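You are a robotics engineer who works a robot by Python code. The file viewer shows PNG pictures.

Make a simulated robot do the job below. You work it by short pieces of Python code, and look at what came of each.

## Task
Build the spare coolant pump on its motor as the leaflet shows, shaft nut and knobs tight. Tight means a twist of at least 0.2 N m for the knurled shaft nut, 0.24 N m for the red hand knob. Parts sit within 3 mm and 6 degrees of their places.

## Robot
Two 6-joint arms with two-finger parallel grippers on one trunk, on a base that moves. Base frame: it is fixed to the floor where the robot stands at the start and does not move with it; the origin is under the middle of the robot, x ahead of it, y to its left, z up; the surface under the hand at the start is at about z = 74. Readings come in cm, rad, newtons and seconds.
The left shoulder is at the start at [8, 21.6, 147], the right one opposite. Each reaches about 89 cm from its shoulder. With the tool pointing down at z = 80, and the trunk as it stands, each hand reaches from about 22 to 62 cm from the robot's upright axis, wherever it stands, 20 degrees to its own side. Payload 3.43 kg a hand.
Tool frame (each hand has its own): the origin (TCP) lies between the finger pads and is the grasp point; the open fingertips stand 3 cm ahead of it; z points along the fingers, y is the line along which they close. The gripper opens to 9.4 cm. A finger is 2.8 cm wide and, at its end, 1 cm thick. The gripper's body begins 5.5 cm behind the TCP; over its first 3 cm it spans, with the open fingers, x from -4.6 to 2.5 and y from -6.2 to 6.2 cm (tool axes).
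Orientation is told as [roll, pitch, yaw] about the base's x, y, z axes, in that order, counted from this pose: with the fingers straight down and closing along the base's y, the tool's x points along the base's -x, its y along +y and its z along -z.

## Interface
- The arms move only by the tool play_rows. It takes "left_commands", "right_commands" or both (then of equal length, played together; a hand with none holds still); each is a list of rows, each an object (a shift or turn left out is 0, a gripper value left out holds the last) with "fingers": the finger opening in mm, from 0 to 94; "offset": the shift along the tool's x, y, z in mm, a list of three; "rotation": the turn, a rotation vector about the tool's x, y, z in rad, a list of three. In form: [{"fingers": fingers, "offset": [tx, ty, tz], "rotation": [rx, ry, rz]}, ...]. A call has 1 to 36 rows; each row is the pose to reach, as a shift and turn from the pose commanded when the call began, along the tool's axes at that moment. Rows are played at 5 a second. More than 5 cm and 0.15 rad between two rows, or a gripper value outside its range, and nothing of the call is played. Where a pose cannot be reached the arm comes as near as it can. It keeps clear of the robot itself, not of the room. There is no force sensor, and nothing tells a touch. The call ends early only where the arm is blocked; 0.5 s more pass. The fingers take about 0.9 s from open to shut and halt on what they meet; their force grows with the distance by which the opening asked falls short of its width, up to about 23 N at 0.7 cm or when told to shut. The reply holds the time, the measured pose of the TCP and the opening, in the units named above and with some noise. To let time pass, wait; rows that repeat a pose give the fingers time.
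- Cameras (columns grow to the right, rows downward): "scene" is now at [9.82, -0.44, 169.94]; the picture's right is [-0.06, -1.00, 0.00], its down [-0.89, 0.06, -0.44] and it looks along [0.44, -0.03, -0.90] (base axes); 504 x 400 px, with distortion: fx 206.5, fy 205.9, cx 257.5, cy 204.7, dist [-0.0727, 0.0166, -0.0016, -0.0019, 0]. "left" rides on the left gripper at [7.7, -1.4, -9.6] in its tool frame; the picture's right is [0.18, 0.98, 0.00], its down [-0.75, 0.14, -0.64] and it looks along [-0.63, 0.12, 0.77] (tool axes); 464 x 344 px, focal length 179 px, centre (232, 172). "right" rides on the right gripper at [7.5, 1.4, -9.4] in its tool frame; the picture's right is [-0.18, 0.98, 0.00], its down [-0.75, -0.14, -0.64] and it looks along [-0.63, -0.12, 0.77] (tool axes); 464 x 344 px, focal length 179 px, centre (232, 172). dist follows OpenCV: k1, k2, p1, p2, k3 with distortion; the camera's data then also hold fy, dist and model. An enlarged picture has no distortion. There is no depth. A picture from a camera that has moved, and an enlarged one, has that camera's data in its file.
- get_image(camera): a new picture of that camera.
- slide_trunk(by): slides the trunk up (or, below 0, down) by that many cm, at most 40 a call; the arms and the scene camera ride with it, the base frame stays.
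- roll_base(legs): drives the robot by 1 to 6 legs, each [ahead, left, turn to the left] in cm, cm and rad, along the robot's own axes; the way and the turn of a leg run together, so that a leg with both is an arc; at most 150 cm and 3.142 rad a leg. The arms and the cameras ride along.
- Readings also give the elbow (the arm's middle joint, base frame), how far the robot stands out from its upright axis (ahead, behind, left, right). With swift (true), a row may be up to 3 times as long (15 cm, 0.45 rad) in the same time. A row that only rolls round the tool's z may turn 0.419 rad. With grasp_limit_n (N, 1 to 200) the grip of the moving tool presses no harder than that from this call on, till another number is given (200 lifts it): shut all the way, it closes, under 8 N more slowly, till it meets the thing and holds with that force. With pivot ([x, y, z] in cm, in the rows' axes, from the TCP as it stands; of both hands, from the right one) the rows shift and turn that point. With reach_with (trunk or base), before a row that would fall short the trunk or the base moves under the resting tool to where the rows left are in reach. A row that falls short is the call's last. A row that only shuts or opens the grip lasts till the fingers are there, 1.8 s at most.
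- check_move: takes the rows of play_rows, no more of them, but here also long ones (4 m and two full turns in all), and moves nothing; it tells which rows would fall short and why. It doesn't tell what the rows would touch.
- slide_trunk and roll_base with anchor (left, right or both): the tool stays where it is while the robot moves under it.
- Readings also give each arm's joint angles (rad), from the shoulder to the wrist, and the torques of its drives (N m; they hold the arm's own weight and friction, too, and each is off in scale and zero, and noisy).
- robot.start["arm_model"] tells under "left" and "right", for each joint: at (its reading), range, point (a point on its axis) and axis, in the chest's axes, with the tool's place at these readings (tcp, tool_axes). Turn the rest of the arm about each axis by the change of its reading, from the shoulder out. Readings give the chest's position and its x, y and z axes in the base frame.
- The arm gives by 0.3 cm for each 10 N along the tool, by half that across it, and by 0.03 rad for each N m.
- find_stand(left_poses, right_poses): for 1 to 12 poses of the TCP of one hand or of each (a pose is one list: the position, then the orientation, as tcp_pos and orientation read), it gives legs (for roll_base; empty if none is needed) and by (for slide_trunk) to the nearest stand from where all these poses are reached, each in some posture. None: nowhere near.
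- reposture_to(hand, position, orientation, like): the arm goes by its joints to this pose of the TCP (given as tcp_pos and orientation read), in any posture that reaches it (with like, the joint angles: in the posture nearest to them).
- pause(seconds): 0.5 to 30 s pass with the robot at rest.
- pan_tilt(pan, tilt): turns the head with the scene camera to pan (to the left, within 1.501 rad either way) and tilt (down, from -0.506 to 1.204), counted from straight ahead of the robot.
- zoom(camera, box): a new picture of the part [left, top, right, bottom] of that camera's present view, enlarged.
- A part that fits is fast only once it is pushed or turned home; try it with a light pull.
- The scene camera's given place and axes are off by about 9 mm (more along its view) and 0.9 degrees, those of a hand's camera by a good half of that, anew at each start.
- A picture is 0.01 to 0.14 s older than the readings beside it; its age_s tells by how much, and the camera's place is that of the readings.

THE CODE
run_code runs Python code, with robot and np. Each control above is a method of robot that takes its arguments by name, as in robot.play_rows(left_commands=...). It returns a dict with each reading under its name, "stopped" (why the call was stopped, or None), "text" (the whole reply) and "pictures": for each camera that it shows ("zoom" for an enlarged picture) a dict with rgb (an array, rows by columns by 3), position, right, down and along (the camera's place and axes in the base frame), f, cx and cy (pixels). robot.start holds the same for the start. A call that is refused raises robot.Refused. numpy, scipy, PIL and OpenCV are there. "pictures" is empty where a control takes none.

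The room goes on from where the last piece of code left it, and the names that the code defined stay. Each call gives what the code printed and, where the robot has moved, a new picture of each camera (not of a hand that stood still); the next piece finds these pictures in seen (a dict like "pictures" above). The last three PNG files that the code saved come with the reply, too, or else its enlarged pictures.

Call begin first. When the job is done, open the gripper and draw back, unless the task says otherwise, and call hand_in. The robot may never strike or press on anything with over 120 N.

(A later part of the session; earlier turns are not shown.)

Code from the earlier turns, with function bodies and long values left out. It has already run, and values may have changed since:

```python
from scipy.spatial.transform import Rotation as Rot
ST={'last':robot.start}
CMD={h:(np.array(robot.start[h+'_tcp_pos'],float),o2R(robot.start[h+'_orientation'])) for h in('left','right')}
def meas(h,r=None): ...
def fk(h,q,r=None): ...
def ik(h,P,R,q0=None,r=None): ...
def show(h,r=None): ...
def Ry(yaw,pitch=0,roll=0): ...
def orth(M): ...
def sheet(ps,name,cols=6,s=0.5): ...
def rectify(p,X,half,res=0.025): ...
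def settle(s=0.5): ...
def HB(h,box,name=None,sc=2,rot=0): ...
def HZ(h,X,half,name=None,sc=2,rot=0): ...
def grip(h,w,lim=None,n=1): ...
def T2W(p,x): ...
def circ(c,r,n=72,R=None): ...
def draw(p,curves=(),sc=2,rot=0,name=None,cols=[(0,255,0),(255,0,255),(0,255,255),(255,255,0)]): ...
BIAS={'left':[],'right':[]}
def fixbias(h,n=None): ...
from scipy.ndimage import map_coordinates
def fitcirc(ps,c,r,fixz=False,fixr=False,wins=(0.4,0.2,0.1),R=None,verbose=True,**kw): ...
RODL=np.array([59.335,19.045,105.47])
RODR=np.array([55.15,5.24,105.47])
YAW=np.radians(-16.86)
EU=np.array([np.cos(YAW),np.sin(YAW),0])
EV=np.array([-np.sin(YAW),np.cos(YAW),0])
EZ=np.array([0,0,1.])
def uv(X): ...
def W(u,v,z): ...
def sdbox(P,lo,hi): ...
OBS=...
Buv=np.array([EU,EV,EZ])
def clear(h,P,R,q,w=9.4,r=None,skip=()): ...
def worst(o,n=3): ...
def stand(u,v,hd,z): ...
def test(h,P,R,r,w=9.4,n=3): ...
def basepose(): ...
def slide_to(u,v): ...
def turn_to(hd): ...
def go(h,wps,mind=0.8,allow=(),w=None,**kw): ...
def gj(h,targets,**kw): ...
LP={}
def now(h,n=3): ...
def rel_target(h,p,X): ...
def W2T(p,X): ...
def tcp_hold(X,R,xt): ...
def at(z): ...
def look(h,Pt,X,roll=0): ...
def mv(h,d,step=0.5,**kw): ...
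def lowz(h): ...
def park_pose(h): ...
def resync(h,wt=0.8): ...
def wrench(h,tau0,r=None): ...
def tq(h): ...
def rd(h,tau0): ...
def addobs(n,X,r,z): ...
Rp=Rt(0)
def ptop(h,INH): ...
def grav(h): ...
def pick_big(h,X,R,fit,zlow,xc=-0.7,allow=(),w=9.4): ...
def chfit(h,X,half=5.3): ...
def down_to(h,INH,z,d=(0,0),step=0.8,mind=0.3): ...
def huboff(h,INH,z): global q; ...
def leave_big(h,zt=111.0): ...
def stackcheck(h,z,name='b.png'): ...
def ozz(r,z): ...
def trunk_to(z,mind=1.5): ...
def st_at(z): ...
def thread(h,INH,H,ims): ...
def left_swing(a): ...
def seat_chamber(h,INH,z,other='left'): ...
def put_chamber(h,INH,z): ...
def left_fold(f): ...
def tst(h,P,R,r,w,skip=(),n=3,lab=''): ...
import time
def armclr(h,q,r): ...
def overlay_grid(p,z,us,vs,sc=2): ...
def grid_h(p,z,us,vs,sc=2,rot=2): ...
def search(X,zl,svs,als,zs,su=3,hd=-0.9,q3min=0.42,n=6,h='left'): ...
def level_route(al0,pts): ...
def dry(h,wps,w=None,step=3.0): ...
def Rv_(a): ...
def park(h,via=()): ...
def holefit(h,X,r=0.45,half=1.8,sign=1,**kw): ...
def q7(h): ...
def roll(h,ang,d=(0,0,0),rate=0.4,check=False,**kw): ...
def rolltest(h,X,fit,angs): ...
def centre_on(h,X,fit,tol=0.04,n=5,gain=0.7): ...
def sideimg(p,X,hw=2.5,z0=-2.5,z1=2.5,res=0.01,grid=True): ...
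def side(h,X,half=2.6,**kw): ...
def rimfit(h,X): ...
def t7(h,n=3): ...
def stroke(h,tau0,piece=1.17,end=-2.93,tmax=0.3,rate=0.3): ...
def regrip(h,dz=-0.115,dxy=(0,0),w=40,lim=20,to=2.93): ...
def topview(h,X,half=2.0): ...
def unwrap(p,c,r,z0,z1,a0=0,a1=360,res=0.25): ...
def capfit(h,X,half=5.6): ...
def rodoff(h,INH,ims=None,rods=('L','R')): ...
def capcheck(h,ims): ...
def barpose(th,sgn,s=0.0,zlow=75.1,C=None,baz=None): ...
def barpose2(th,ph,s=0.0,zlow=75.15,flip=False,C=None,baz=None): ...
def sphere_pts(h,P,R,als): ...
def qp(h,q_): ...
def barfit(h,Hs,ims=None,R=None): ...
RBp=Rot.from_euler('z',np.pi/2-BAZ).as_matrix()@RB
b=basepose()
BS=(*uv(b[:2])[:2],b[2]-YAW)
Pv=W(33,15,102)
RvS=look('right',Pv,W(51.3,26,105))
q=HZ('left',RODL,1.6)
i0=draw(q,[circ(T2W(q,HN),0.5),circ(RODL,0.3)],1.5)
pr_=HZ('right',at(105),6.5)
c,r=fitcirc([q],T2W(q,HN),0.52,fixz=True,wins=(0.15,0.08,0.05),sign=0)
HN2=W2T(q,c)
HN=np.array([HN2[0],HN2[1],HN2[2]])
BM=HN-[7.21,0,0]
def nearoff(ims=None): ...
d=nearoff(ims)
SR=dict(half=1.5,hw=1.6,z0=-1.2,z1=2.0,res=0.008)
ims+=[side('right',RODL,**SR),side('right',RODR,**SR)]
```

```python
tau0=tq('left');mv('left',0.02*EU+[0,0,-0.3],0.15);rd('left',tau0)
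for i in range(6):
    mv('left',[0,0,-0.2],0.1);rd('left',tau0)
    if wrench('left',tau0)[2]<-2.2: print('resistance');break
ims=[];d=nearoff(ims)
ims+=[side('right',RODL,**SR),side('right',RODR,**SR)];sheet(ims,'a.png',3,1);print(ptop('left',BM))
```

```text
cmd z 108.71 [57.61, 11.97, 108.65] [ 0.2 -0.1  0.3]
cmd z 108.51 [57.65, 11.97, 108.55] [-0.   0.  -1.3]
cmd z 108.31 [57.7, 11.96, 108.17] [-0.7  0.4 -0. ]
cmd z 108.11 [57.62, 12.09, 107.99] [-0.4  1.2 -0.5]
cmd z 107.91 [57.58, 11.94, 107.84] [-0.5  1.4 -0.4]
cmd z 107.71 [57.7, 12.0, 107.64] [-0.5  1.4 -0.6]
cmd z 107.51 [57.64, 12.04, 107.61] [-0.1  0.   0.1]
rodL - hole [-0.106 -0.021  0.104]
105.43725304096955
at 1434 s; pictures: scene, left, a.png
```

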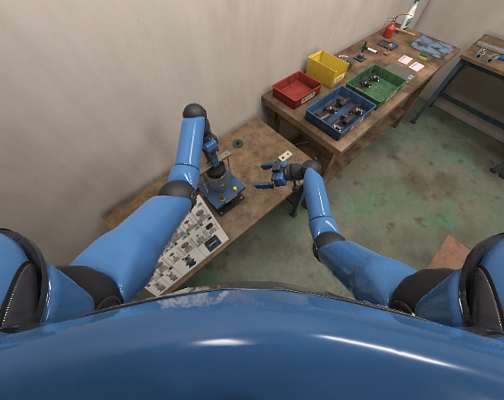

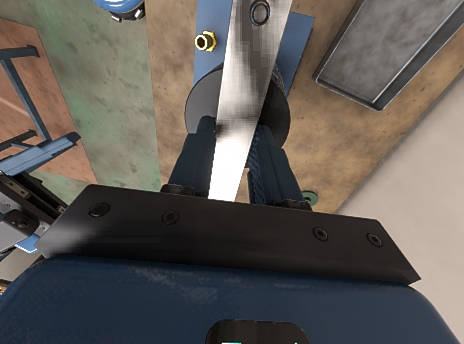

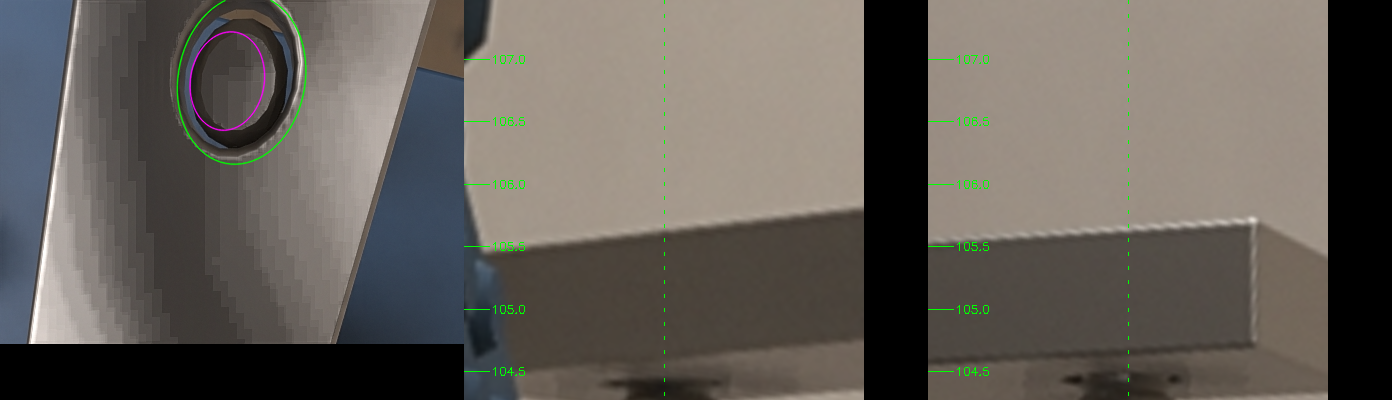

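```python
for i in range(10):
    dz=min(0.25,ptop('left',BM)-104.05)
    if dz<0.05: break
    F=wrench('left',tau0)
    mv('left',[-0.015*F[0],-0.015*F[1],-dz],0.12);rd('left',tau0)
    if wrench('left',tau0)[2]<-2.2: print('resistance');break
print(ptop('left',BM))
sheet([side('right',at(103.2),half=3.5,hw=4.5,z0=-1.5,z1=2.0,res=0.008)],'a.png',1,1)
```

```text
cmd z 107.26 [57.69, 11.96, 107.27] [ 0.3  0.9 -0.3]
cmd z 107.01 [57.69, 11.95, 106.94] [-0.3  1.4 -0.4]
cmd z 106.76 [57.66, 12.0, 106.91] [-0.6  1.4 -6.5]
resistance
104.71680971955087
at 1438 s; pictures: scene, left, a.png
```

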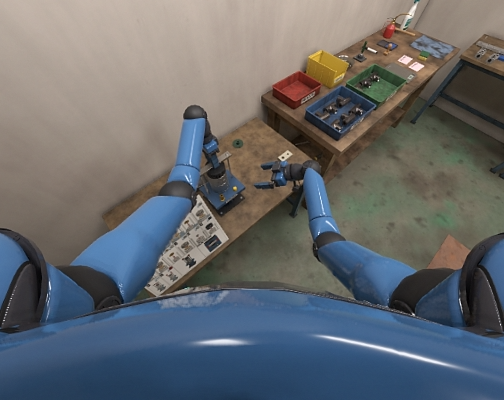

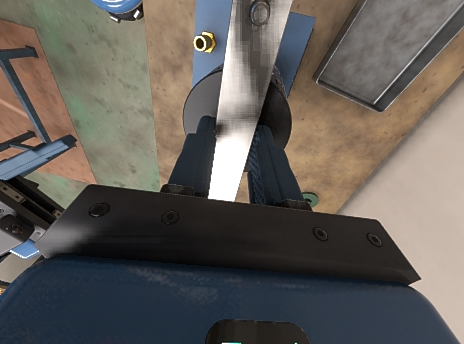

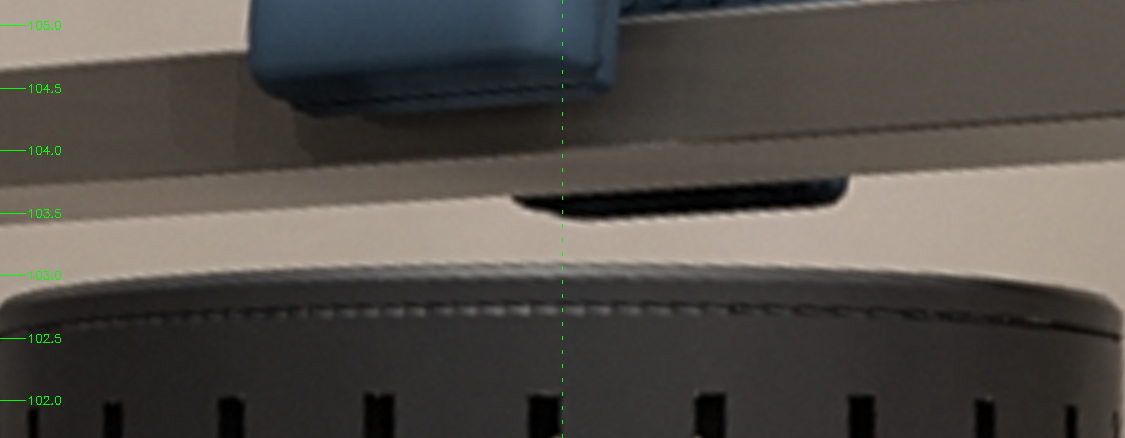

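```python
mv('left',[0,0,0.35],0.15);rd('left',tau0)
ims=[];q=HZ('left',RODL,1.2);ims.append(draw(q,[],1.0))
SR2=dict(half=1.5,hw=1.6,z0=-1.2,z1=2.0,res=0.008)
ims+=[side('right',RODL-1.4*EZ,**SR2),side('right',RODR-1.4*EZ,**SR2)];sheet(ims,'a.png',3,1.2)
```

```text
cmd z 107.11 [57.59, 11.81, 107.1] [-0.3  0.3  0. ]
at 1440 s; pictures: scene, a.png
```

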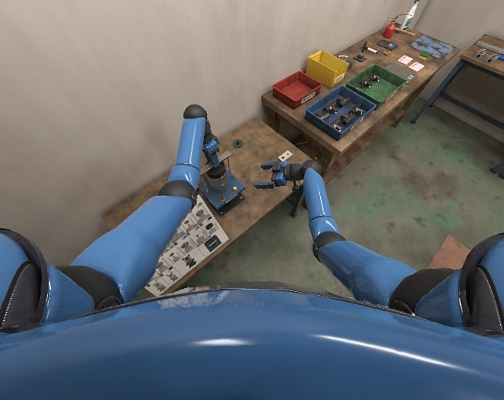

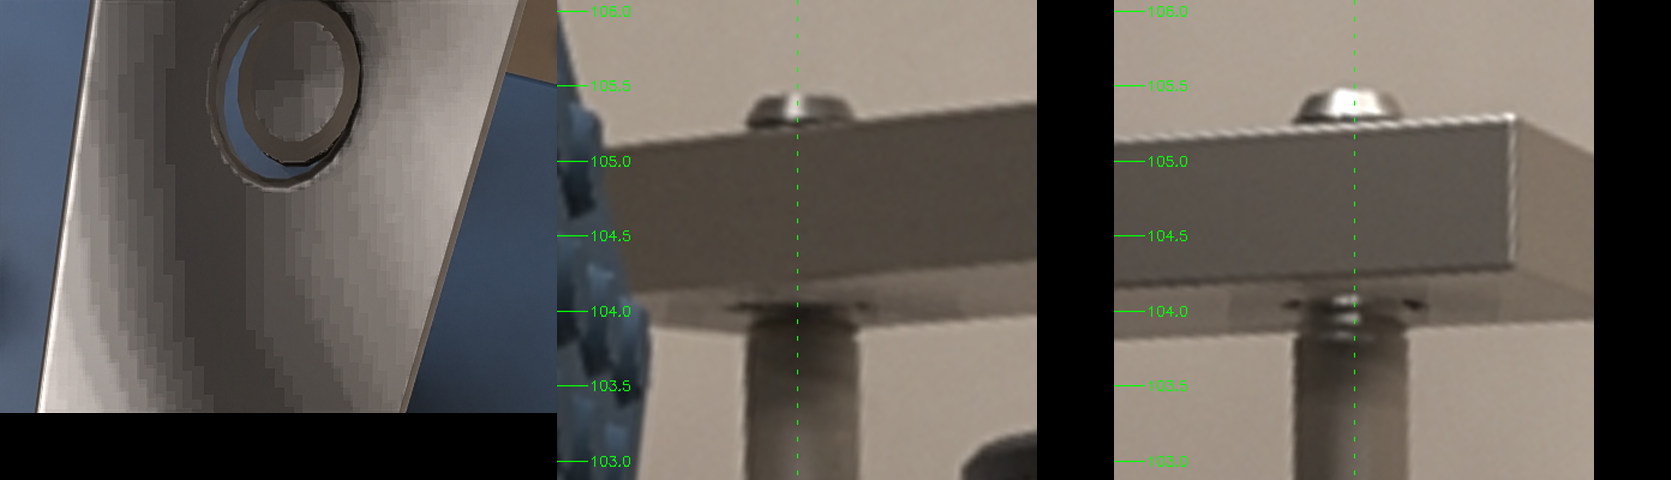

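```python
mv('left',[0.0,-0.06,-0.15],0.08);rd('left',tau0)
for i in range(12):
    dz=min(0.13,ptop('left',BM)-104.05)
    if dz<0.05: break
    F=wrench('left',tau0)
    mv('left',[-0.03*F[0],-0.03*F[1],-dz],0.07);rd('left',tau0)
    if wrench('left',tau0)[2]<-2.2: print('resistance');break
print(ptop('left',BM))
ims=[];q=HZ('left',RODL,1.2);ims.append(draw(q,[],1.0))
ims+=[side('right',RODL-1.4*EZ,**SR2),side('right',RODR-1.4*EZ,**SR2)];sheet(ims,'b.png',3,1.2)
sheet([side('right',at(103.2),half=3.5,hw=4.5,z0=-1.5,z1=2.0,res=0.008)],'a.png',1,1)
```

```text
cmd z 106.96 [57.67, 11.92, 106.86] [-0.  -0.   0.2]
cmd z 106.83 [57.6, 11.84, 106.69] [-0.2  0.1 -0.1]
cmd z 106.7 [57.66, 11.95, 106.61] [-0.5  0.4 -0.1]
cmd z 106.57 [57.65, 11.81, 106.44] [ 0.1 -0.1  0.1]
cmd z 106.44 [57.67, 11.81, 106.29] [0.  0.  0.3]
cmd z 106.31 [57.57, 11.84, 106.18] [-1.   0.2 -0.1]
104.0990177647229
at 1448 s; pictures: scene, left, b.png, a.png
```

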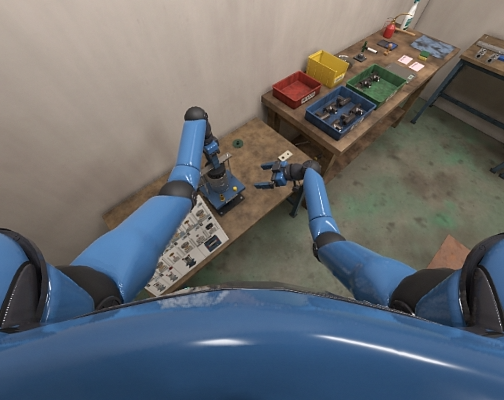

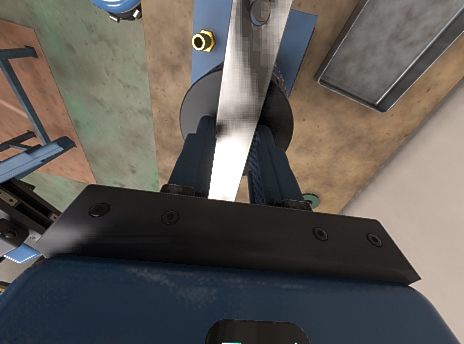

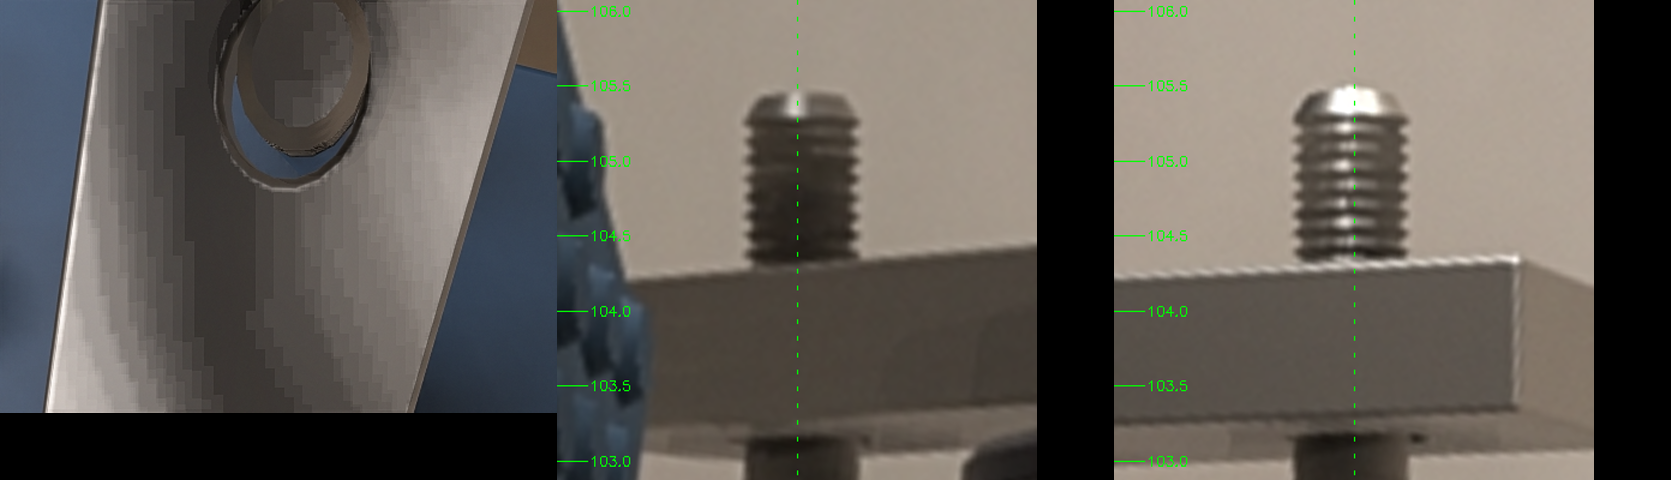

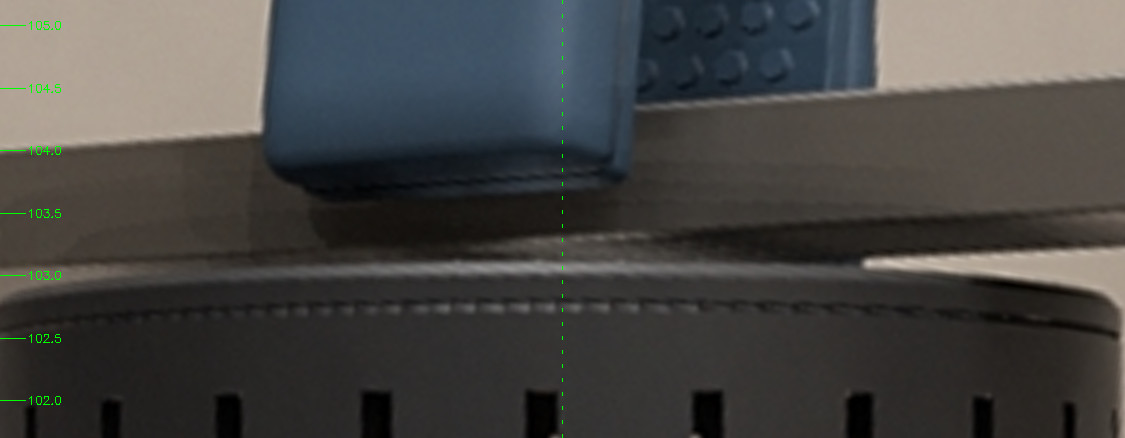

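```python
for i in range(3):
    mv('left',[0.01,0,-0.08],0.04);rd('left',tau0)
    if wrench('left',tau0)[2]<-1.2: print('touch');break
grip('left',33,n=2);settle();rd('left',tau0)
go('left',[(CMD['left'][0]-1.2*CMD['left'][1][:,2],None)],step=0.3,mind=-9,quiet=True);grip('left',45)
go('left',[(CMD['left'][0]+[0,0,2.6],None)],step=1,mind=0.3,quiet=True);settle()
OBS['bar']=lambda P:sdbox(P,(49.8,19.3,102.7),(52.75,37.1,103.7))
pr_=HZ('right',at(101),7.5)
sheet([sideimg(pr_,at(101),hw=9,z0=-5.5,z1=6,res=0.02)[0],draw(HB('left',[100,0,380,208]),[],1.5)],'a.png',2,1)
```

```text
cmd z 106.23 [57.7, 11.92, 106.11] [ 0.1 -0.1 -0.3]
cmd z 106.15 [57.72, 11.79, 106.08] [ 0.  -0.  -0.2]
cmd z 106.07 [57.58, 11.82, 106.01] [-0.6 -0.4 -2.5]
touch
left width 3.25 None
cmd z 106.07 [57.57, 11.79, 106.05] [ 0.7 -0.  -5.2]
clear [('stack:finger', 1.2), ('shaft:finger', 3.35), ('rodR:finger', 5.44)]
left width 4.46 None
clear [('stack:finger', 2.41), ('shaft:finger', 4.7), ('rodR:finger', 5.67)]
at 1457 s; pictures: scene, left, a.png
```

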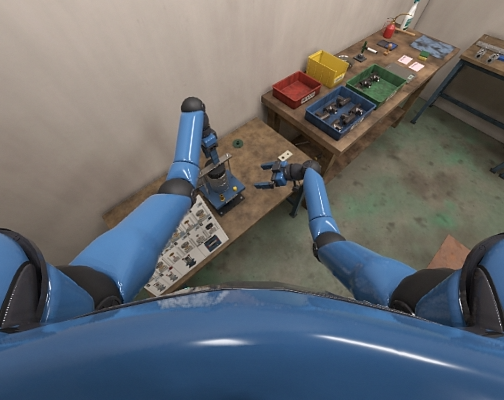

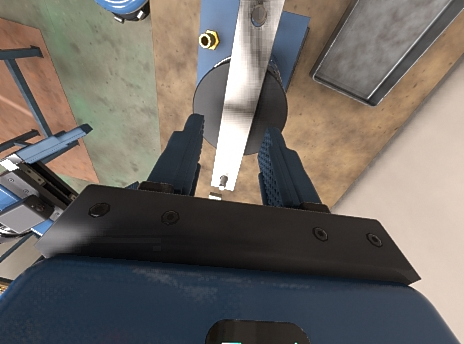

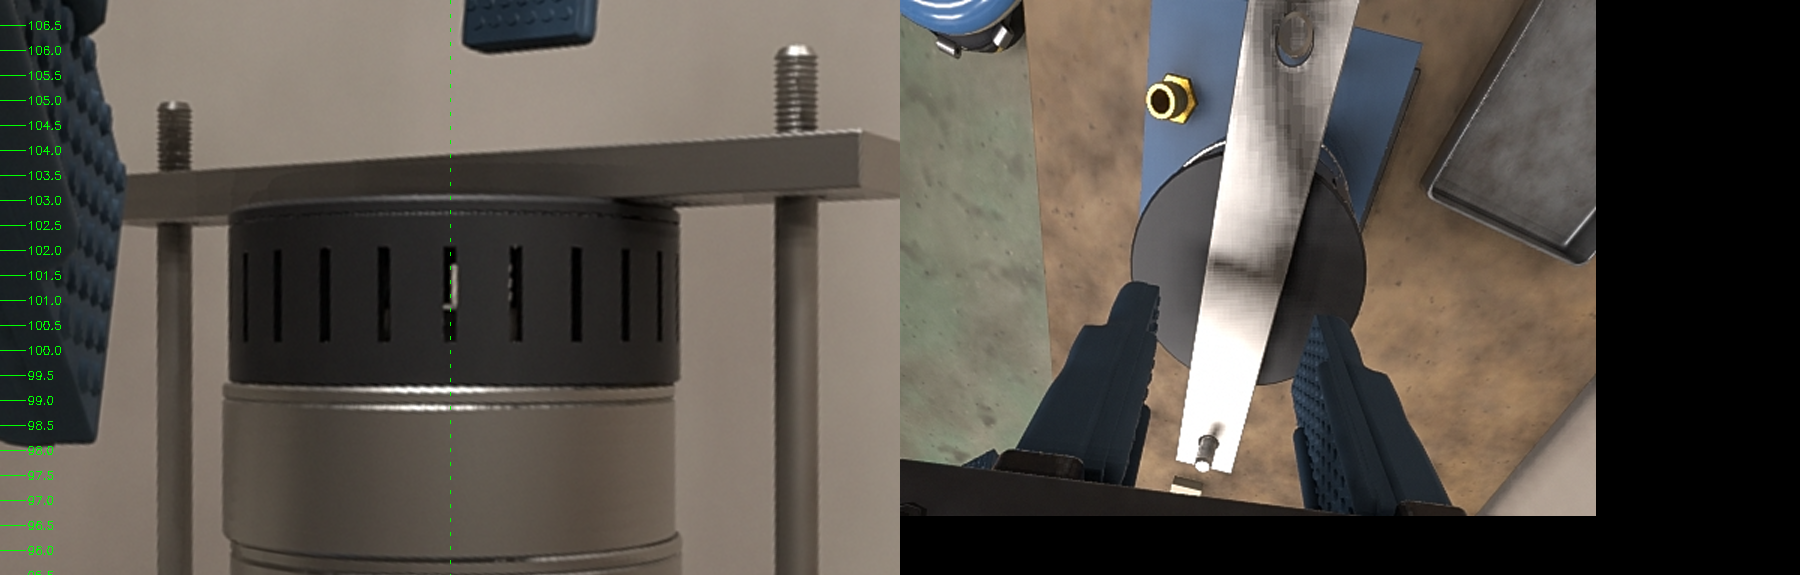

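```python
gj('left',[(CMD['left'][0]+[0,0,2.0],Ry(YAW-1.4,-0.1)),(W(50.3,28.2,111.5),Rp)],mind=1.5,quiet=True);grip('left',10);settle()
ims=[];capcheck('left',ims)
ims.append(draw(HZ('left',at(103.7),8.5),[],1.3));sheet([ims[0],ims[-1]],'a.png',2,1)
```

```text
clear [('bar:finger', 3.37), ('rodR:finger', 4.19), ('rodL:finger', 4.28)]
left width 0.94 None
c [ 57.18   12.071 102.6  ] r 4.511 n 35 mad 0.004 inl 0.94
cap - rods mid [-0.009 -0.03 ] rod sep 14.397
at 1463 s; pictures: scene, left, a.png
```

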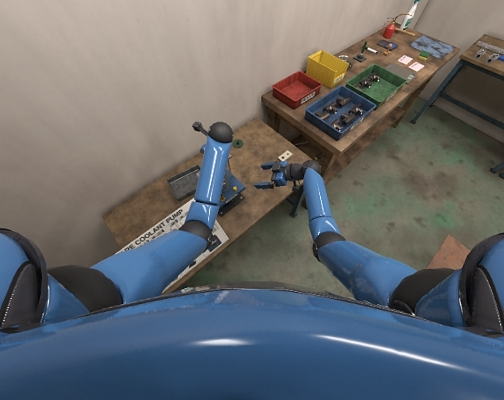

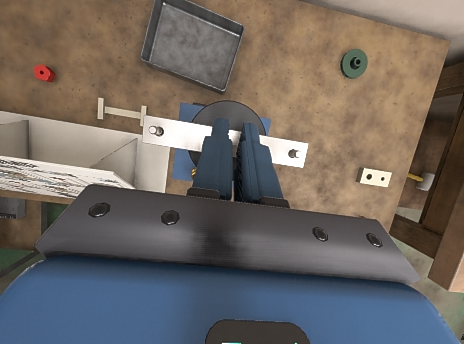

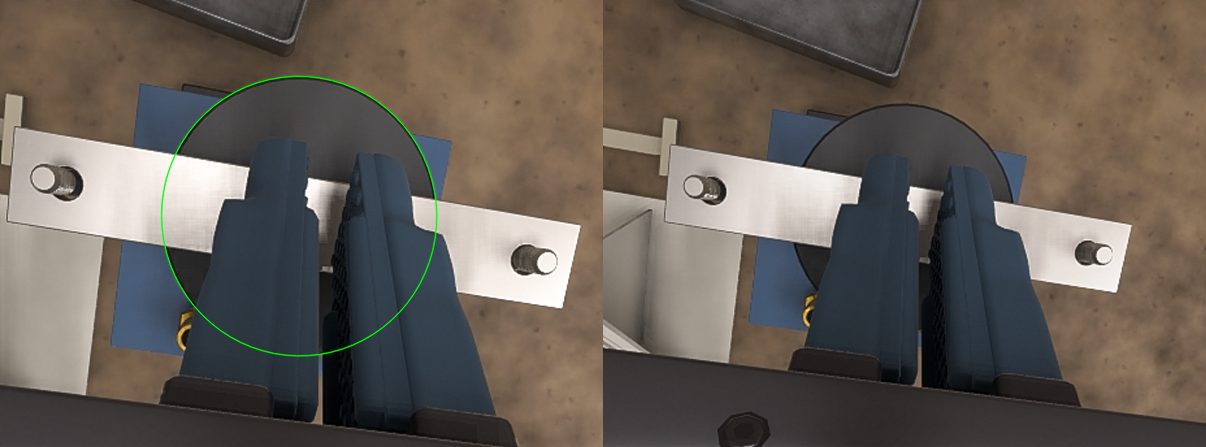

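```python
KL=LP['knob'].copy();print(uv(KL))
t0=time.time();L=[]
for hd in(-0.757,):
 for su in(-10,-6,-2,1,4):
  for sv in np.arange(20,66,3.0):
    for z in(150.37,148,146,144,141,138):
      r=stand(su,sv,hd,z);sh=fk('left',np.zeros(7),r)[2][1]
      P=np.array([KL[0],KL[1],77.7]);R=Rv_(0.3);dd=np.linalg.norm(P-20.5*R[:,2]-sh)
      if dd>68.3 or dd<66: continue
      q_,e=ik('left',P,R,q0=[1.2,.3,0,.7,0,-1.2,0],r=r)
      if e<0.05 and q_[3]>0.38 and q_[0]<1.8: L.append((float(round(armclr('left',q_,r),1)),hd,su,float(sv),z,q_[[0,1,3,4,5,6]].round(2)))
L.sort(key=lambda x:-x[0])
for l in L[:16]: print(l)
```

```text
[59.97 70.19 75.96]
(3.1, -0.757, 4, 35.0, 150.37, array([ 1.37,  0.47,  0.48, -0.  , -0.95, -0.32]))
(2.2, -0.757, -2, 47.0, 150.37, array([ 1.06,  0.47,  0.48, -0.  , -0.95, -0.  ]))
(2.2, -0.757, 1, 41.0, 150.37, array([ 1.22,  0.43,  0.55, -0.  , -0.98, -0.16]))
(2.1, -0.757, 1, 35.0, 148, array([ 1.34,  0.5 ,  0.52, -0.  , -1.02, -0.28]))
(1.9, -0.757, 4, 32.0, 148, array([ 1.43,  0.46,  0.6 , -0.  , -1.05, -0.37]))
(1.9, -0.757, 4, 38.0, 150.37, array([ 1.31,  0.37,  0.66, -0.  , -1.02, -0.26]))
(1.8, -0.757, -6, 50.0, 148, array([ 0.97,  0.56,  0.4 , -0.  , -0.97,  0.08]))
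(1.8, -0.757, -2, 35.0, 146, array([ 1.3 ,  0.58,  0.44, -0.  , -1.03, -0.24]))
(1.5, -0.757, -2, 50.0, 150.37, array([ 0.99,  0.42,  0.57, -0.  , -0.99,  0.06]))
(1.5, -0.757, 4, 29.0, 146, array([ 1.48,  0.49,  0.62, -0.  , -1.1 , -0.42]))
(1.4, -0.757, -2, 41.0, 148, array([ 1.19,  0.48,  0.55, -0.  , -1.03, -0.13]))
(1.4, -0.757, 1, 44.0, 150.37, array([ 1.15,  0.36,  0.66, -0.  , -1.03, -0.1 ]))
(1.3, -0.757, 1, 32.0, 146, array([ 1.39,  0.52,  0.56, -0.  , -1.08, -0.33]))
(1.2, -0.757, -6, 38.0, 144, array([ 1.21,  0.64,  0.4 , -0.  , -1.05, -0.15]))
(1.2, -0.757, -6, 53.0, 148, array([ 0.91,  0.51,  0.5 , -0.  , -1.01,  0.15]))
(1.1, -0.757, -2, 32.0, 144, array([ 1.35,  0.6 ,  0.49, -0.  , -1.09, -0.3 ]))
at 1463 s; pictures: none, as the robot has not moved
```

```python
park('right');go('left',[(CMD['left'][0]+[0,0,1.0]-5*EU,None)],step=2,mind=1.5,quiet=True);park('left');grip('left',60)
fixbias('left',1);fixbias('right',1)
slide_to(3.8,33.5)
def resync2(h,n=3):
    L=[]
    for i in range(n): settle();L.append(meas(h))
    CMD[h]=(np.mean([l[0] for l in L],0),orth(sum(l[1] for l in L)));BIAS[h]=[]
for h in CMD: resync(h,0.9);print(now(h),uv(CMD[h][0]))
b=basepose();BS=(*uv(b[:2])[:2],b[2]-YAW);print(BS)
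RK=Rv_(0.6)
for z in(150.37,150,149.5,149,148.5):
    r=stand(*BS,z);P=np.array([KL[0],KL[1],77.7]);q_,e=ik('left',P,RK,q0=[1.2,.3,0,.7,0,-1.2,0],r=r);print(z,q_[[0,1,3,4,5,6]],e,worst(clear('left',P,RK,q_,6.0,r,skip=('Lknob',)),4))
q_,e=ik('left',P,RK,q0=[1.2,.3,0,.7,0,-1.2,0]);print('actual',q_,e)
```

```text
clear [('bar:finger', 14.67), ('plate:finger', 14.9), ('stack:finger', 16.07)]
clear [('bar:finger', 4.91), ('stack:finger', 5.84), ('rodR:finger', 6.52)]
clear [('stack:finger', 5.61), ('bar:finger', 5.88), ('rodL:finger', 5.97)]
left width 6.03 None
bias left 1 [-0.0809  0.0364 -0.22   -0.0034 -0.0062  0.0036] [0. 0. 0. 0. 0. 0.]
bias right 1 [ 0.0517  0.028   0.03   -0.0056 -0.0043 -0.0036] [0. 0. 0. 0. 0. 0.]
left meas-cmd [-0.48  0.13  0.03] [ 0.    -0.    -0.008]
right meas-cmd [-0.85  0.66  0.02] [ 0.0021  0.0023 -0.0054]
base [13.99 30.43 -1.04] [ 4.56 33.18  0.  ] -0.746 None
[('stack:finger', 4.81), ('bar:finger', 4.89), ('rodR:finger', 6.02)] [ 43.99  24.85 110.81]
[('bins:finger', 28.82), ('rbench:finger', 29.47), ('bins:hand', 33.99)] [ 15.16  -5.61 111.05]
(np.float64(4.56), np.float64(33.18), np.float64(-0.7457374881137561))
150.37 [ 1.397  0.521  0.38  -0.    -0.902 -0.051] 0.0 [('table:finger', 0.7), ('leaflet:arm', 3.85), ('leaflet:hand', 3.87), ('leaflet:finger', 7.3)]
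150 [ 1.397  0.487  0.462 -0.    -0.949 -0.051] 0.0 [('table:finger', 0.7), ('leaflet:arm', 3.3), ('leaflet:hand', 3.87), ('leaflet:finger', 7.3)]
149.5 [ 1.397  0.455  0.541 -0.    -0.996 -0.051] 0.0 [('table:finger', 0.7), ('leaflet:arm', 2.72), ('leaflet:hand', 3.87), ('leaflet:finger', 7.3)]
149 [ 1.397  0.43   0.604 -0.    -1.034 -0.051] 0.0 [('table:finger', 0.7), ('leaflet:arm', 2.16), ('leaflet:hand', 3.87), ('leaflet:finger', 7.3)]
148.5 [ 1.397  0.41   0.658 -0.    -1.068 -0.051] 0.0 [('table:finger', 0.7), ('leaflet:arm', 1.67), ('leaflet:hand', 3.87), ('leaflet:finger', 7.3)]
actual [ 1.392  0.527  0.     0.367 -0.    -0.893 -0.045] 0.0
at 1477 s; pictures: scene, right, left
```

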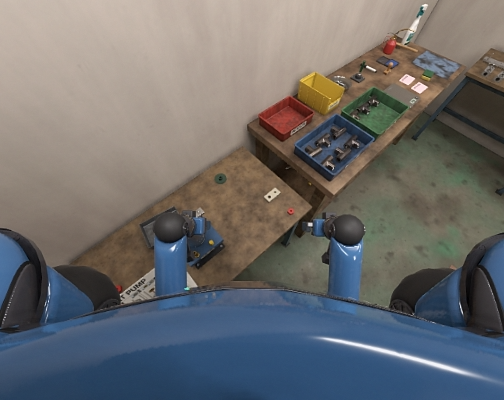

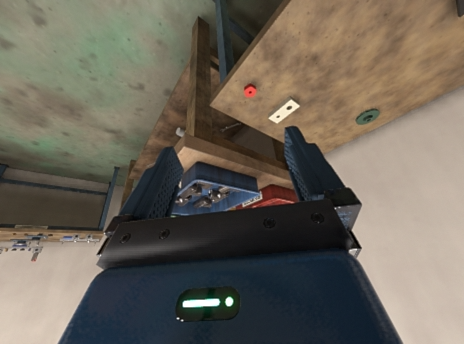

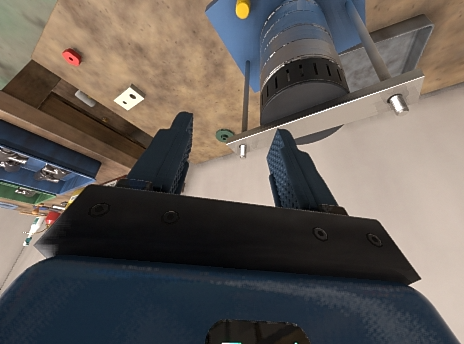

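```python
OBS.pop('Lknob');addobs('Lknob',KL,1.9,76.2)
trunk_to(150.0,mind=2)
VIA=[qp('left',[0.1,-0.15,2.45,0,-1.85,0]),qp('left',[0.8,0.3,1.95,0,-1.9,0]),qp('left',[1.35,0.55,1.25,0,-1.7,0])]
gj('left',VIA+[(np.array([KL[0],KL[1],86.0])+2*EU+1.5*EV,RK)],mind=2.5);settle();fixbias('left',1)
pk1=HZ('left',KL,2.6)
go('left',[(np.array([KL[0],KL[1],80.3]),RK)],step=1.5,mind=1.0);settle();print(now('left',4))
pk2=HZ('left',KL,2.6)
sheet([draw(pk1,[circ(KL,0.45)],1.5),draw(pk2,[circ(KL,0.45)],1.5)],'a.png',2,1)
```

```text
chest [13.84, 30.64, 150.19] [-83.2, 0.8] None
clear [('bar:finger', 4.39), ('rodR:finger', 4.71), ('stack:finger', 4.91)]
left t 1484.3 pos [80.41, 50.56, 86.02] ori [0.003, 0.004, 0.304] w 6.03 q [1.389, 0.372, 0.0, 0.956, -0.002, -1.333, -0.047] tq [0.75, 14.32, -0.65, 5.48, 0.02, -0.14, -0.04] stop None
bias left 1 [ 0.3138 -0.0735  0.02    0.0017  0.0047 -0.0017] [0. 0. 0. 0. 0. 0.]
clear [('Lknob:finger', 1.55), ('leaflet:arm', 3.1), ('table:finger', 3.3)]
left t 1486.3 pos [77.8, 49.75, 80.28] ori [0.003, -0.003, 0.301] w 6.03 q [1.389, 0.374, 0.0, 0.754, -0.003, -1.126, -0.045] tq [0.6, 13.48, -0.66, 5.5, -0.06, -0.09, -0.01] stop None
[('Lknob:finger', 1.55), ('leaflet:arm', 2.9), ('table:finger', 3.3), ('leaflet:hand', 4.2)]
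at 1487 s; pictures: scene, right, left, a.png
```

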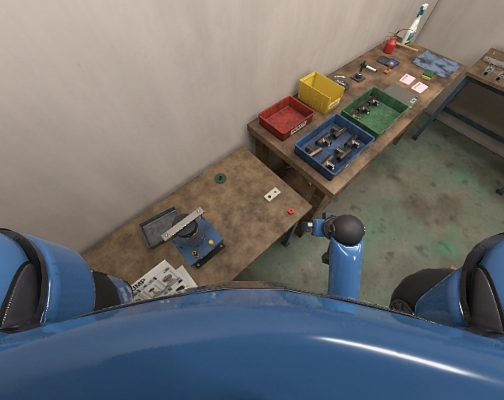

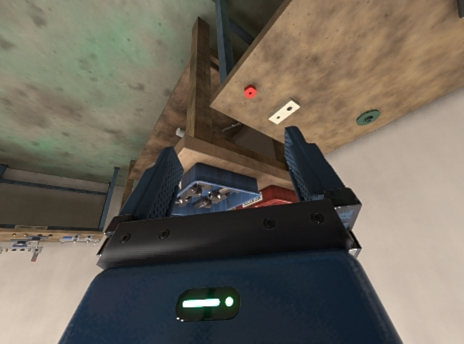

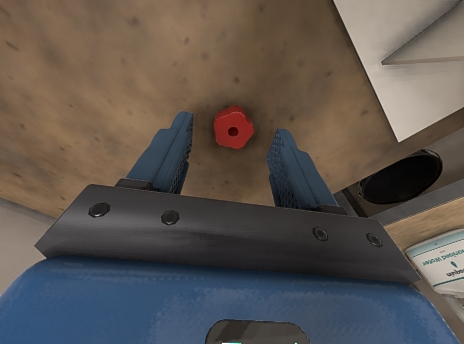

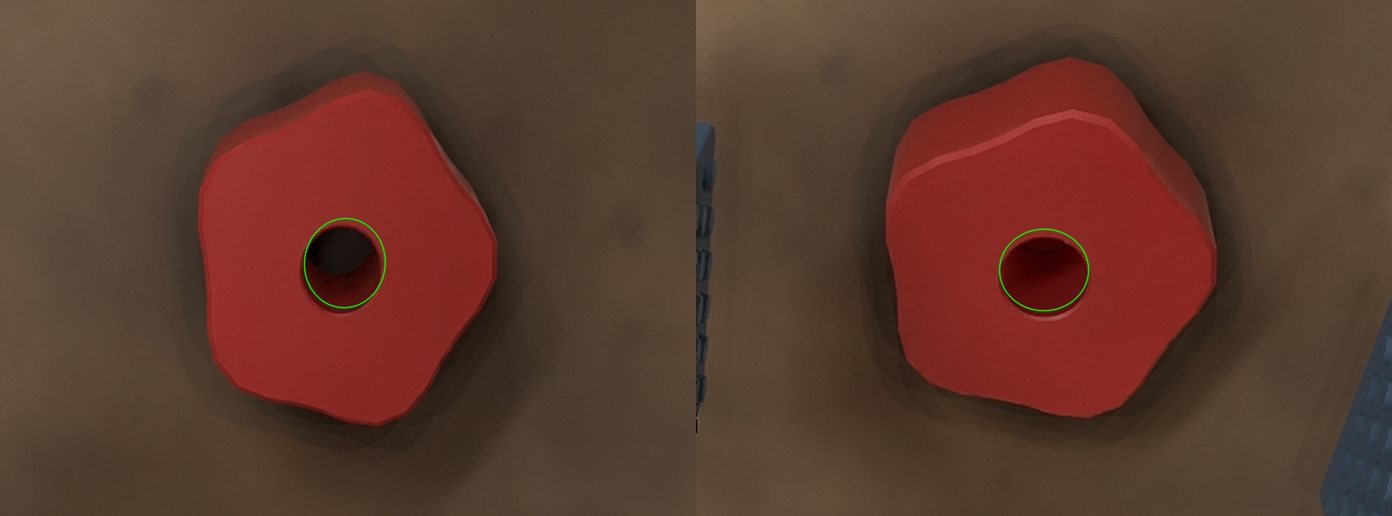

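```python
def knobfit(h,X,half=2.6,R0=1.6):
    """centre and lobe phase from the top face's outline on the far side plus the bore"""
    q=HZ(h,X,half)
    c,r=fitcirc([q],X,0.46,fixz=True,wins=(0.3,0.15,0.08),sign=1,feat=[1,0,0],thr=0.8,verbose=False)
    return c,r,q
def lobes(q,c):
    im=rectify(q,c,2.4,0.02).astype(float);m=((im[...,0]-im[...,1])>45).astype(np.uint8);n=im.shape[0]//2
    a=np.radians(np.arange(0,360,2.));s=np.arange(0.7,2.3,0.01)
    V=map_coordinates(m.astype(float),[n-np.cos(a)[:,None]*s/0.02,n-np.sin(a)[:,None]*s/0.02],order=1);r=0.7+V.sum(1)*0.01
    v=q['position']-c;a0=np.arctan2(v[1],v[0]);far=np.abs((a-a0+np.pi)%(2*np.pi)-np.pi)>np.radians(85)
    A=np.c_[np.ones(far.sum()),np.cos(5*a[far]),np.sin(5*a[far])];k=np.linalg.lstsq(A,r[far],rcond=None)[0]
    return np.arctan2(k[2],k[1])/5,k[0],np.hypot(k[1],k[2])
c,r=fitcirc([pk1,pk2],KL,0.46,wins=(0.25,0.12,0.06),sign=1,feat=[1,0,0],thr=0.8)
KL[2]=76.0
c,r,q=knobfit('left',KL);print(c,r,W2T(q,c));ph,r0,amp=lobes(q,c);print(np.degrees(ph),r0,amp)
ya=np.arctan2(CMD['left'][1][1,1],CMD['left'][1][0,1]);print('tool y azimuth',np.degrees(ya),'lobe - y mod 36',(np.degrees(ph-ya)+18)%36-18)
a=np.linspace(0,2*np.pi,121);out=c+np.c_[np.cos(a),np.sin(a),0*a]*(r0+amp*np.cos(5*(a-ph)))[:,None]
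draw(q,[circ(c,r),out],2,0,'a.png');KL=c.copy()
```

```text
c [77.816 49.787 75.985] r 0.442 n 120 mad 0.011 inl 0.99
[77.79551514 49.806401   76.        ] 0.4449761747887074 [-0.16401308  0.03426033  4.24100457]
-22.650830303013503 1.6234566527100356 0.11202875954213462
tool y azimuth 107.51746770784939 lobe - y mod 36 13.831701989137088
at 1487 s; pictures: a.png
```

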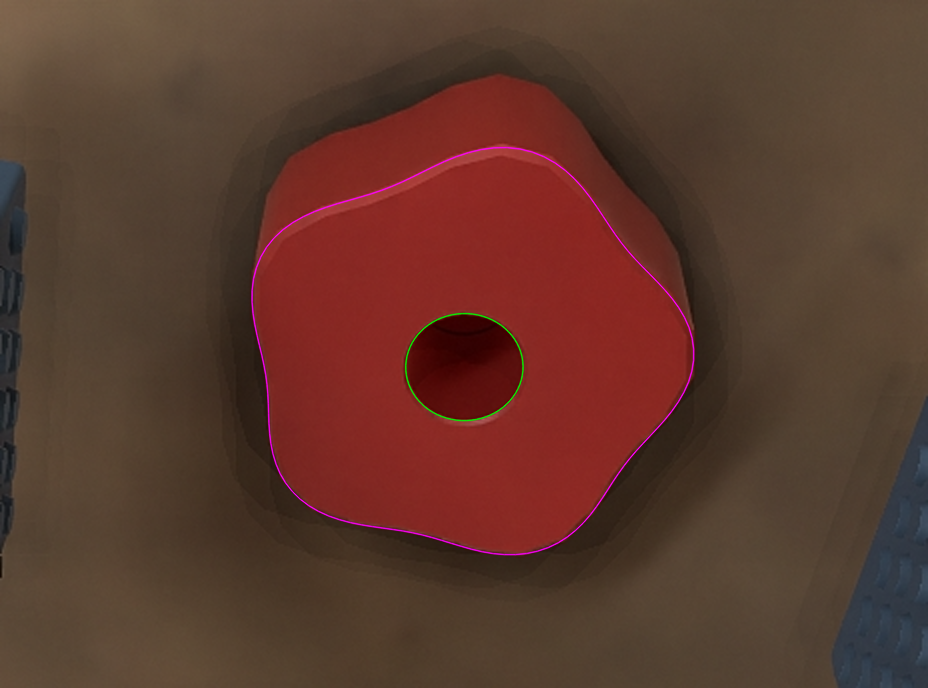

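```python
roll('left',-np.radians(13.8),rate=0.13);grip('left',48)
go('left',[(np.r_[rel_target('left',q,c)[:2],CMD['left'][0][2]+74.68-lowz('left')],None)],step=0.5,mind=0.3,allow=('Lknob:finger',));settle()
c,x,q=centre_on('left',KL,knobfit,tol=0.05);i0=draw(q,[circ(c,0.45)],1.4);print('low',lowz('left'),now('left',4))
t0=tq('left');w=grip('left',0,lim=15);settle();print(wrench('left',t0));w=grip('left',0,lim=200);settle()
mv('left',[0.8,0.7,2.0],0.6)
c,r_,q=knobfit('left',CMD['left'][0]+CMD['left'][1]@x)
c,r_=fitcirc([q],T2W(q,x),0.45,fixz=True,wins=(0.25,0.15,0.08),sign=1,feat=[1,0,0],thr=0.8);KIN=W2T(q,c);print(x.round(3),KIN.round(3))
ph2,_,_=lobes(q,c);ya=np.arctan2(CMD['left'][1][1,1],CMD['left'][1][0,1]);print('lobe - y',(np.degrees(ph2-ya)+18)%36-18)
sheet([i0,draw(q,[circ(c,r_)],1.4)],'a.png',2,1)
```

```text
left width 4.81 None
clear [('Lknob:finger', 0.5), ('table:finger', 0.8), ('leaflet:arm', 3.2)]
left t 1489.9 pos [77.79, 49.74, 77.72] ori [-0.003, -0.002, 0.542] w 4.81 q [1.395, 0.482, 0.0, 0.468, 0.003, -0.948, 0.187] tq [0.6, 15.13, -0.67, 4.33, -0.06, 0.03, -0.01] stop None
   off [-0.154 -0.042] depth 1.78
   off [-0.057 -0.034] depth 1.76
   off [ 0.012 -0.004] depth 1.74
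low 74.71680364325903 [('Lknob:finger', 0.45), ('table:finger', 0.8), ('leaflet:arm', 3.54), ('leaflet:hand', 5.64)]
left width 3.25 None
[ 0.2  0.2 -0.7]
left width 3.21 None
c [78.572 50.519 78.008] r 0.448 n 60 mad 0.006 inl 1.0
[0.099 0.01  1.738] [ 0.128 -0.01   1.738]
lobe - y 14.416167414727994
at 1497 s; pictures: scene, left, a.png
```

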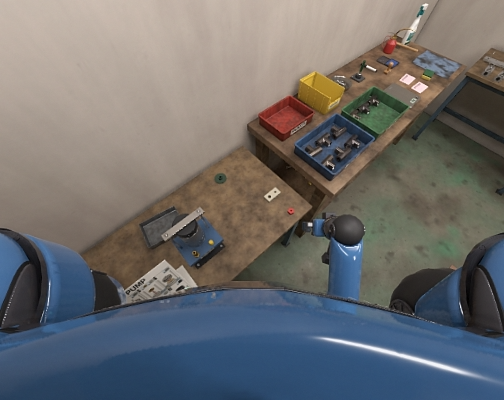

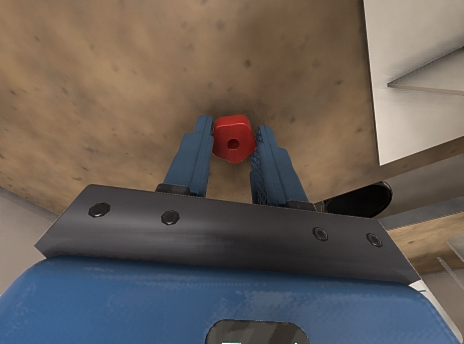

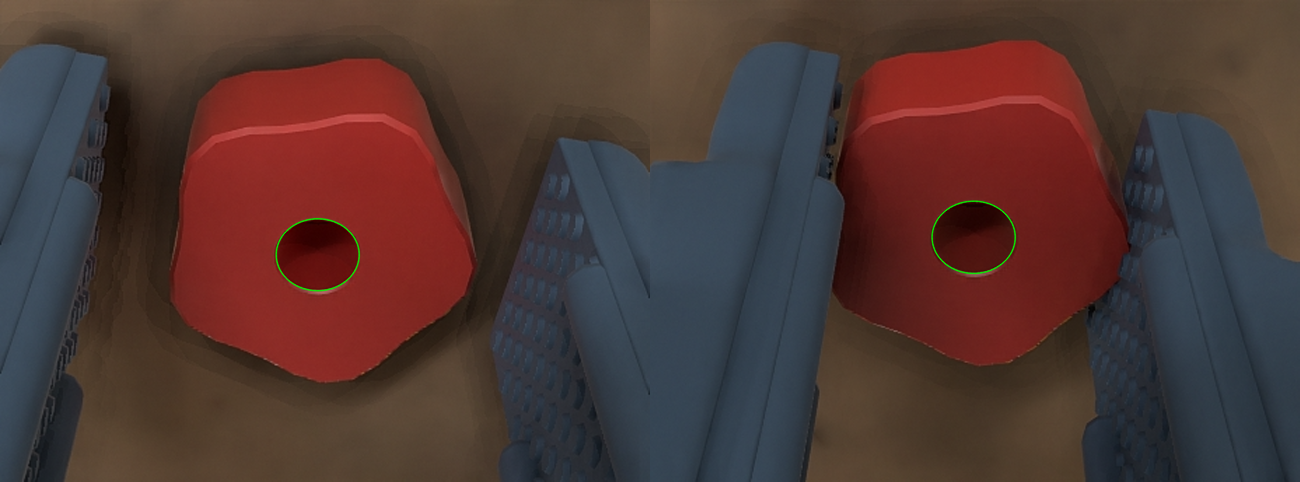

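```python
OBS.pop('Lknob')
go('left',[(np.array([KL[0],KL[1],86.0])+2.5*EU+2*EV,None)],step=1.5,mind=1.5,quiet=True)
trunk_to(150.37)
gj('left',[qp('left',[1.35,0.55,1.25,0,-1.7,0]),qp('left',[0.8,0.3,1.95,0,-1.9,0]),qp('left',[0.1,-0.15,2.45,0,-1.85,0]),(park_pose('left')[0]+[0,0,1.0],park_pose('left')[1])],mind=2.5,quiet=True)
fixbias('left',1)
slide_to(-9,34);turn_to(0.0)
for h in CMD: resync(h,0.9);print(now(h),uv(CMD[h][0]))
b=basepose();BS=(*uv(b[:2])[:2],b[2]-YAW);print(BS)
for h in CMD:
    for X in(RODL,RODR):
        for z in(110.3,107.3): print(h,z,*ik(h,np.array([X[0],X[1],z]),Rv_(0),q0=[0,.5,0,1.2,0,-1.7,0]))
Pv=W(35,14,104);RvS=look('right',Pv,RODL);test('right',Pv,RvS,ST['last'])
```

```text
clear [('table:finger', 4.35), ('leaflet:arm', 4.66), ('leaflet:hand', 7.07)]
chest [13.99, 30.73, 150.42] [-83.6, 0.4] None
clear [('rodR:finger', 5.11), ('bar:finger', 5.69), ('stack:finger', 6.03)]
bias left 1 [-0.4782  0.0035 -0.17   -0.0018  0.0011 -0.0038] [0. 0. 0. 0. 0. 0.]
left meas-cmd [ 0.11 -0.44 -0.05] [ 0.0014 -0.0045  0.005 ]
right meas-cmd [ 0.13 -0.38 -0.07] [ 0.0015  0.0003 -0.0003]
base [ 1.32  35.72  -1.046] [-9.1  34.57  0.  ] -0.752 None
left meas-cmd [-0.23  0.18 -0.09] [ 0.0021 -0.0027  0.0022]
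right meas-cmd [ 0.04  0.11 -0.01] [-0.0003  0.0006  0.0013]
base [ 1.67 35.36 -0.29] [-8.66 34.32  0.  ] 0.004 None
[('leaflet:finger', 19.66), ('leaflet:hand', 26.01), ('bar:finger', 27.16)] [ 25.76  55.16 111.75]
[('stack:finger', 21.38), ('bar:finger', 22.37), ('rodR:finger', 23.16)] [ 25.56  13.27 111.04]
(np.float64(-8.66), np.float64(34.32), np.float64(0.0042625118862439915))
left 110.3 [-0.383  0.654  0.     1.246 -0.    -1.9    0.376] 0.0
left 107.3 [-0.383  0.637  0.     1.181 -0.    -1.818  0.376] 0.0
left 110.3 [-0.598  0.916  0.     0.751 -0.    -1.667  0.591] 0.0
left 107.3 [-0.598  0.93   0.     0.63  -0.    -1.56   0.591] 0.0
right 110.3 [-0.401  0.667  0.     1.222  0.    -1.889  0.408] 0.0
right 107.3 [-0.401  0.651  0.     1.156  0.    -1.807  0.408] 0.0
right 110.3 [-0.146  0.547  0.     1.434  0.    -1.981  0.154] 0.0
right 107.3 [-0.146  0.525  0.     1.375  0.    -1.9    0.154] 0.0
   [ 35.  14. 104.] [ 0.447 -0.197  0.     1.941  0.912 -1.508 -1.307] 0.0 [('bar:finger', 10.33), ('rodR:finger', 12.13), ('stack:finger', 13.4)]
at 1511 s; pictures: scene, right, left
```

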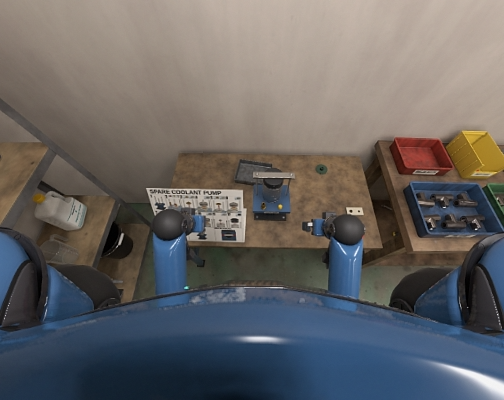

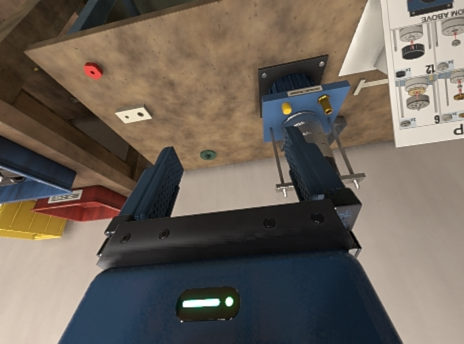

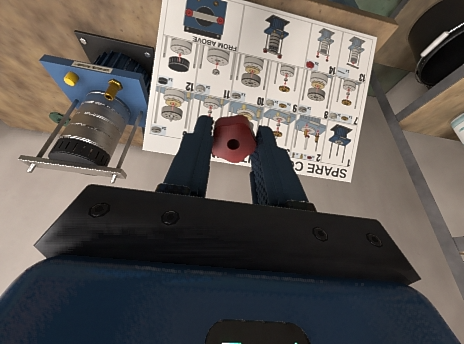

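```python
gj('right',[(Pv,RvS)],mind=3,quiet=True)
gj('left',[(W(42,42,113.5),Ry(YAW-0.3,-0.3)),(np.r_[RODL[:2],113.0],Rv_(-0.2))],mind=2.5,quiet=True);settle();BIAS['left']=[]
for i in range(3):
    settle();p_,R_=meas('left');BIAS['left'].append(np.r_[p_-CMD['left'][0],Rot.from_matrix(R_@CMD['left'][1].T).as_rotvec()])
fixbias('left');go('left',[(np.r_[RODL[:2],113.0],Rv_(-0.2))],quiet=True);settle();show('left')
def rodfit(h,X):
    q=HZ(h,X,1.0);c,r=fitcirc([q],X,0.3,fixz=True,fixr=True,wins=(0.25,0.12,0.06),sign=0,verbose=False,arc=(0,120));return c,r,q
c,r,q=rodfit('left',RODL);print(c,W2T(q,c))
sheet([draw(q,[circ(c,0.3)],1.2),draw(HZ('left',RODL+2*EZ,3),[],1.2)],'a.png',2,1)
```

```text
clear [('bar:finger', 10.33), ('rodR:finger', 12.13), ('stack:finger', 13.4)]
clear [('rodL:finger', 4.15), ('bar:finger', 5.85), ('stack:finger', 7.09)]
bias left 3 [ 0.075   0.1917  0.0367 -0.0033 -0.0039  0.0003] [0.    0.005 0.005 0.    0.    0.   ]
clear [('rodL:finger', 4.67), ('bar:finger', 6.3), ('stack:finger', 7.3)]
left t 1520.6 pos [59.39, 18.93, 112.94] ori [-0.001, 0.005, -0.492] w 3.19 q [-0.382, 0.682, 0.0, 1.285, -0.002, -1.97, 0.176] tq [0.52, 19.94, -0.63, 6.2, -0.08, -0.02, 0.02] stop None
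[ 59.17539386  18.95605166 105.47      ] [ 0.09809089 -0.08297723  7.48890876]
at 1521 s; pictures: scene, right, left, a.png
```

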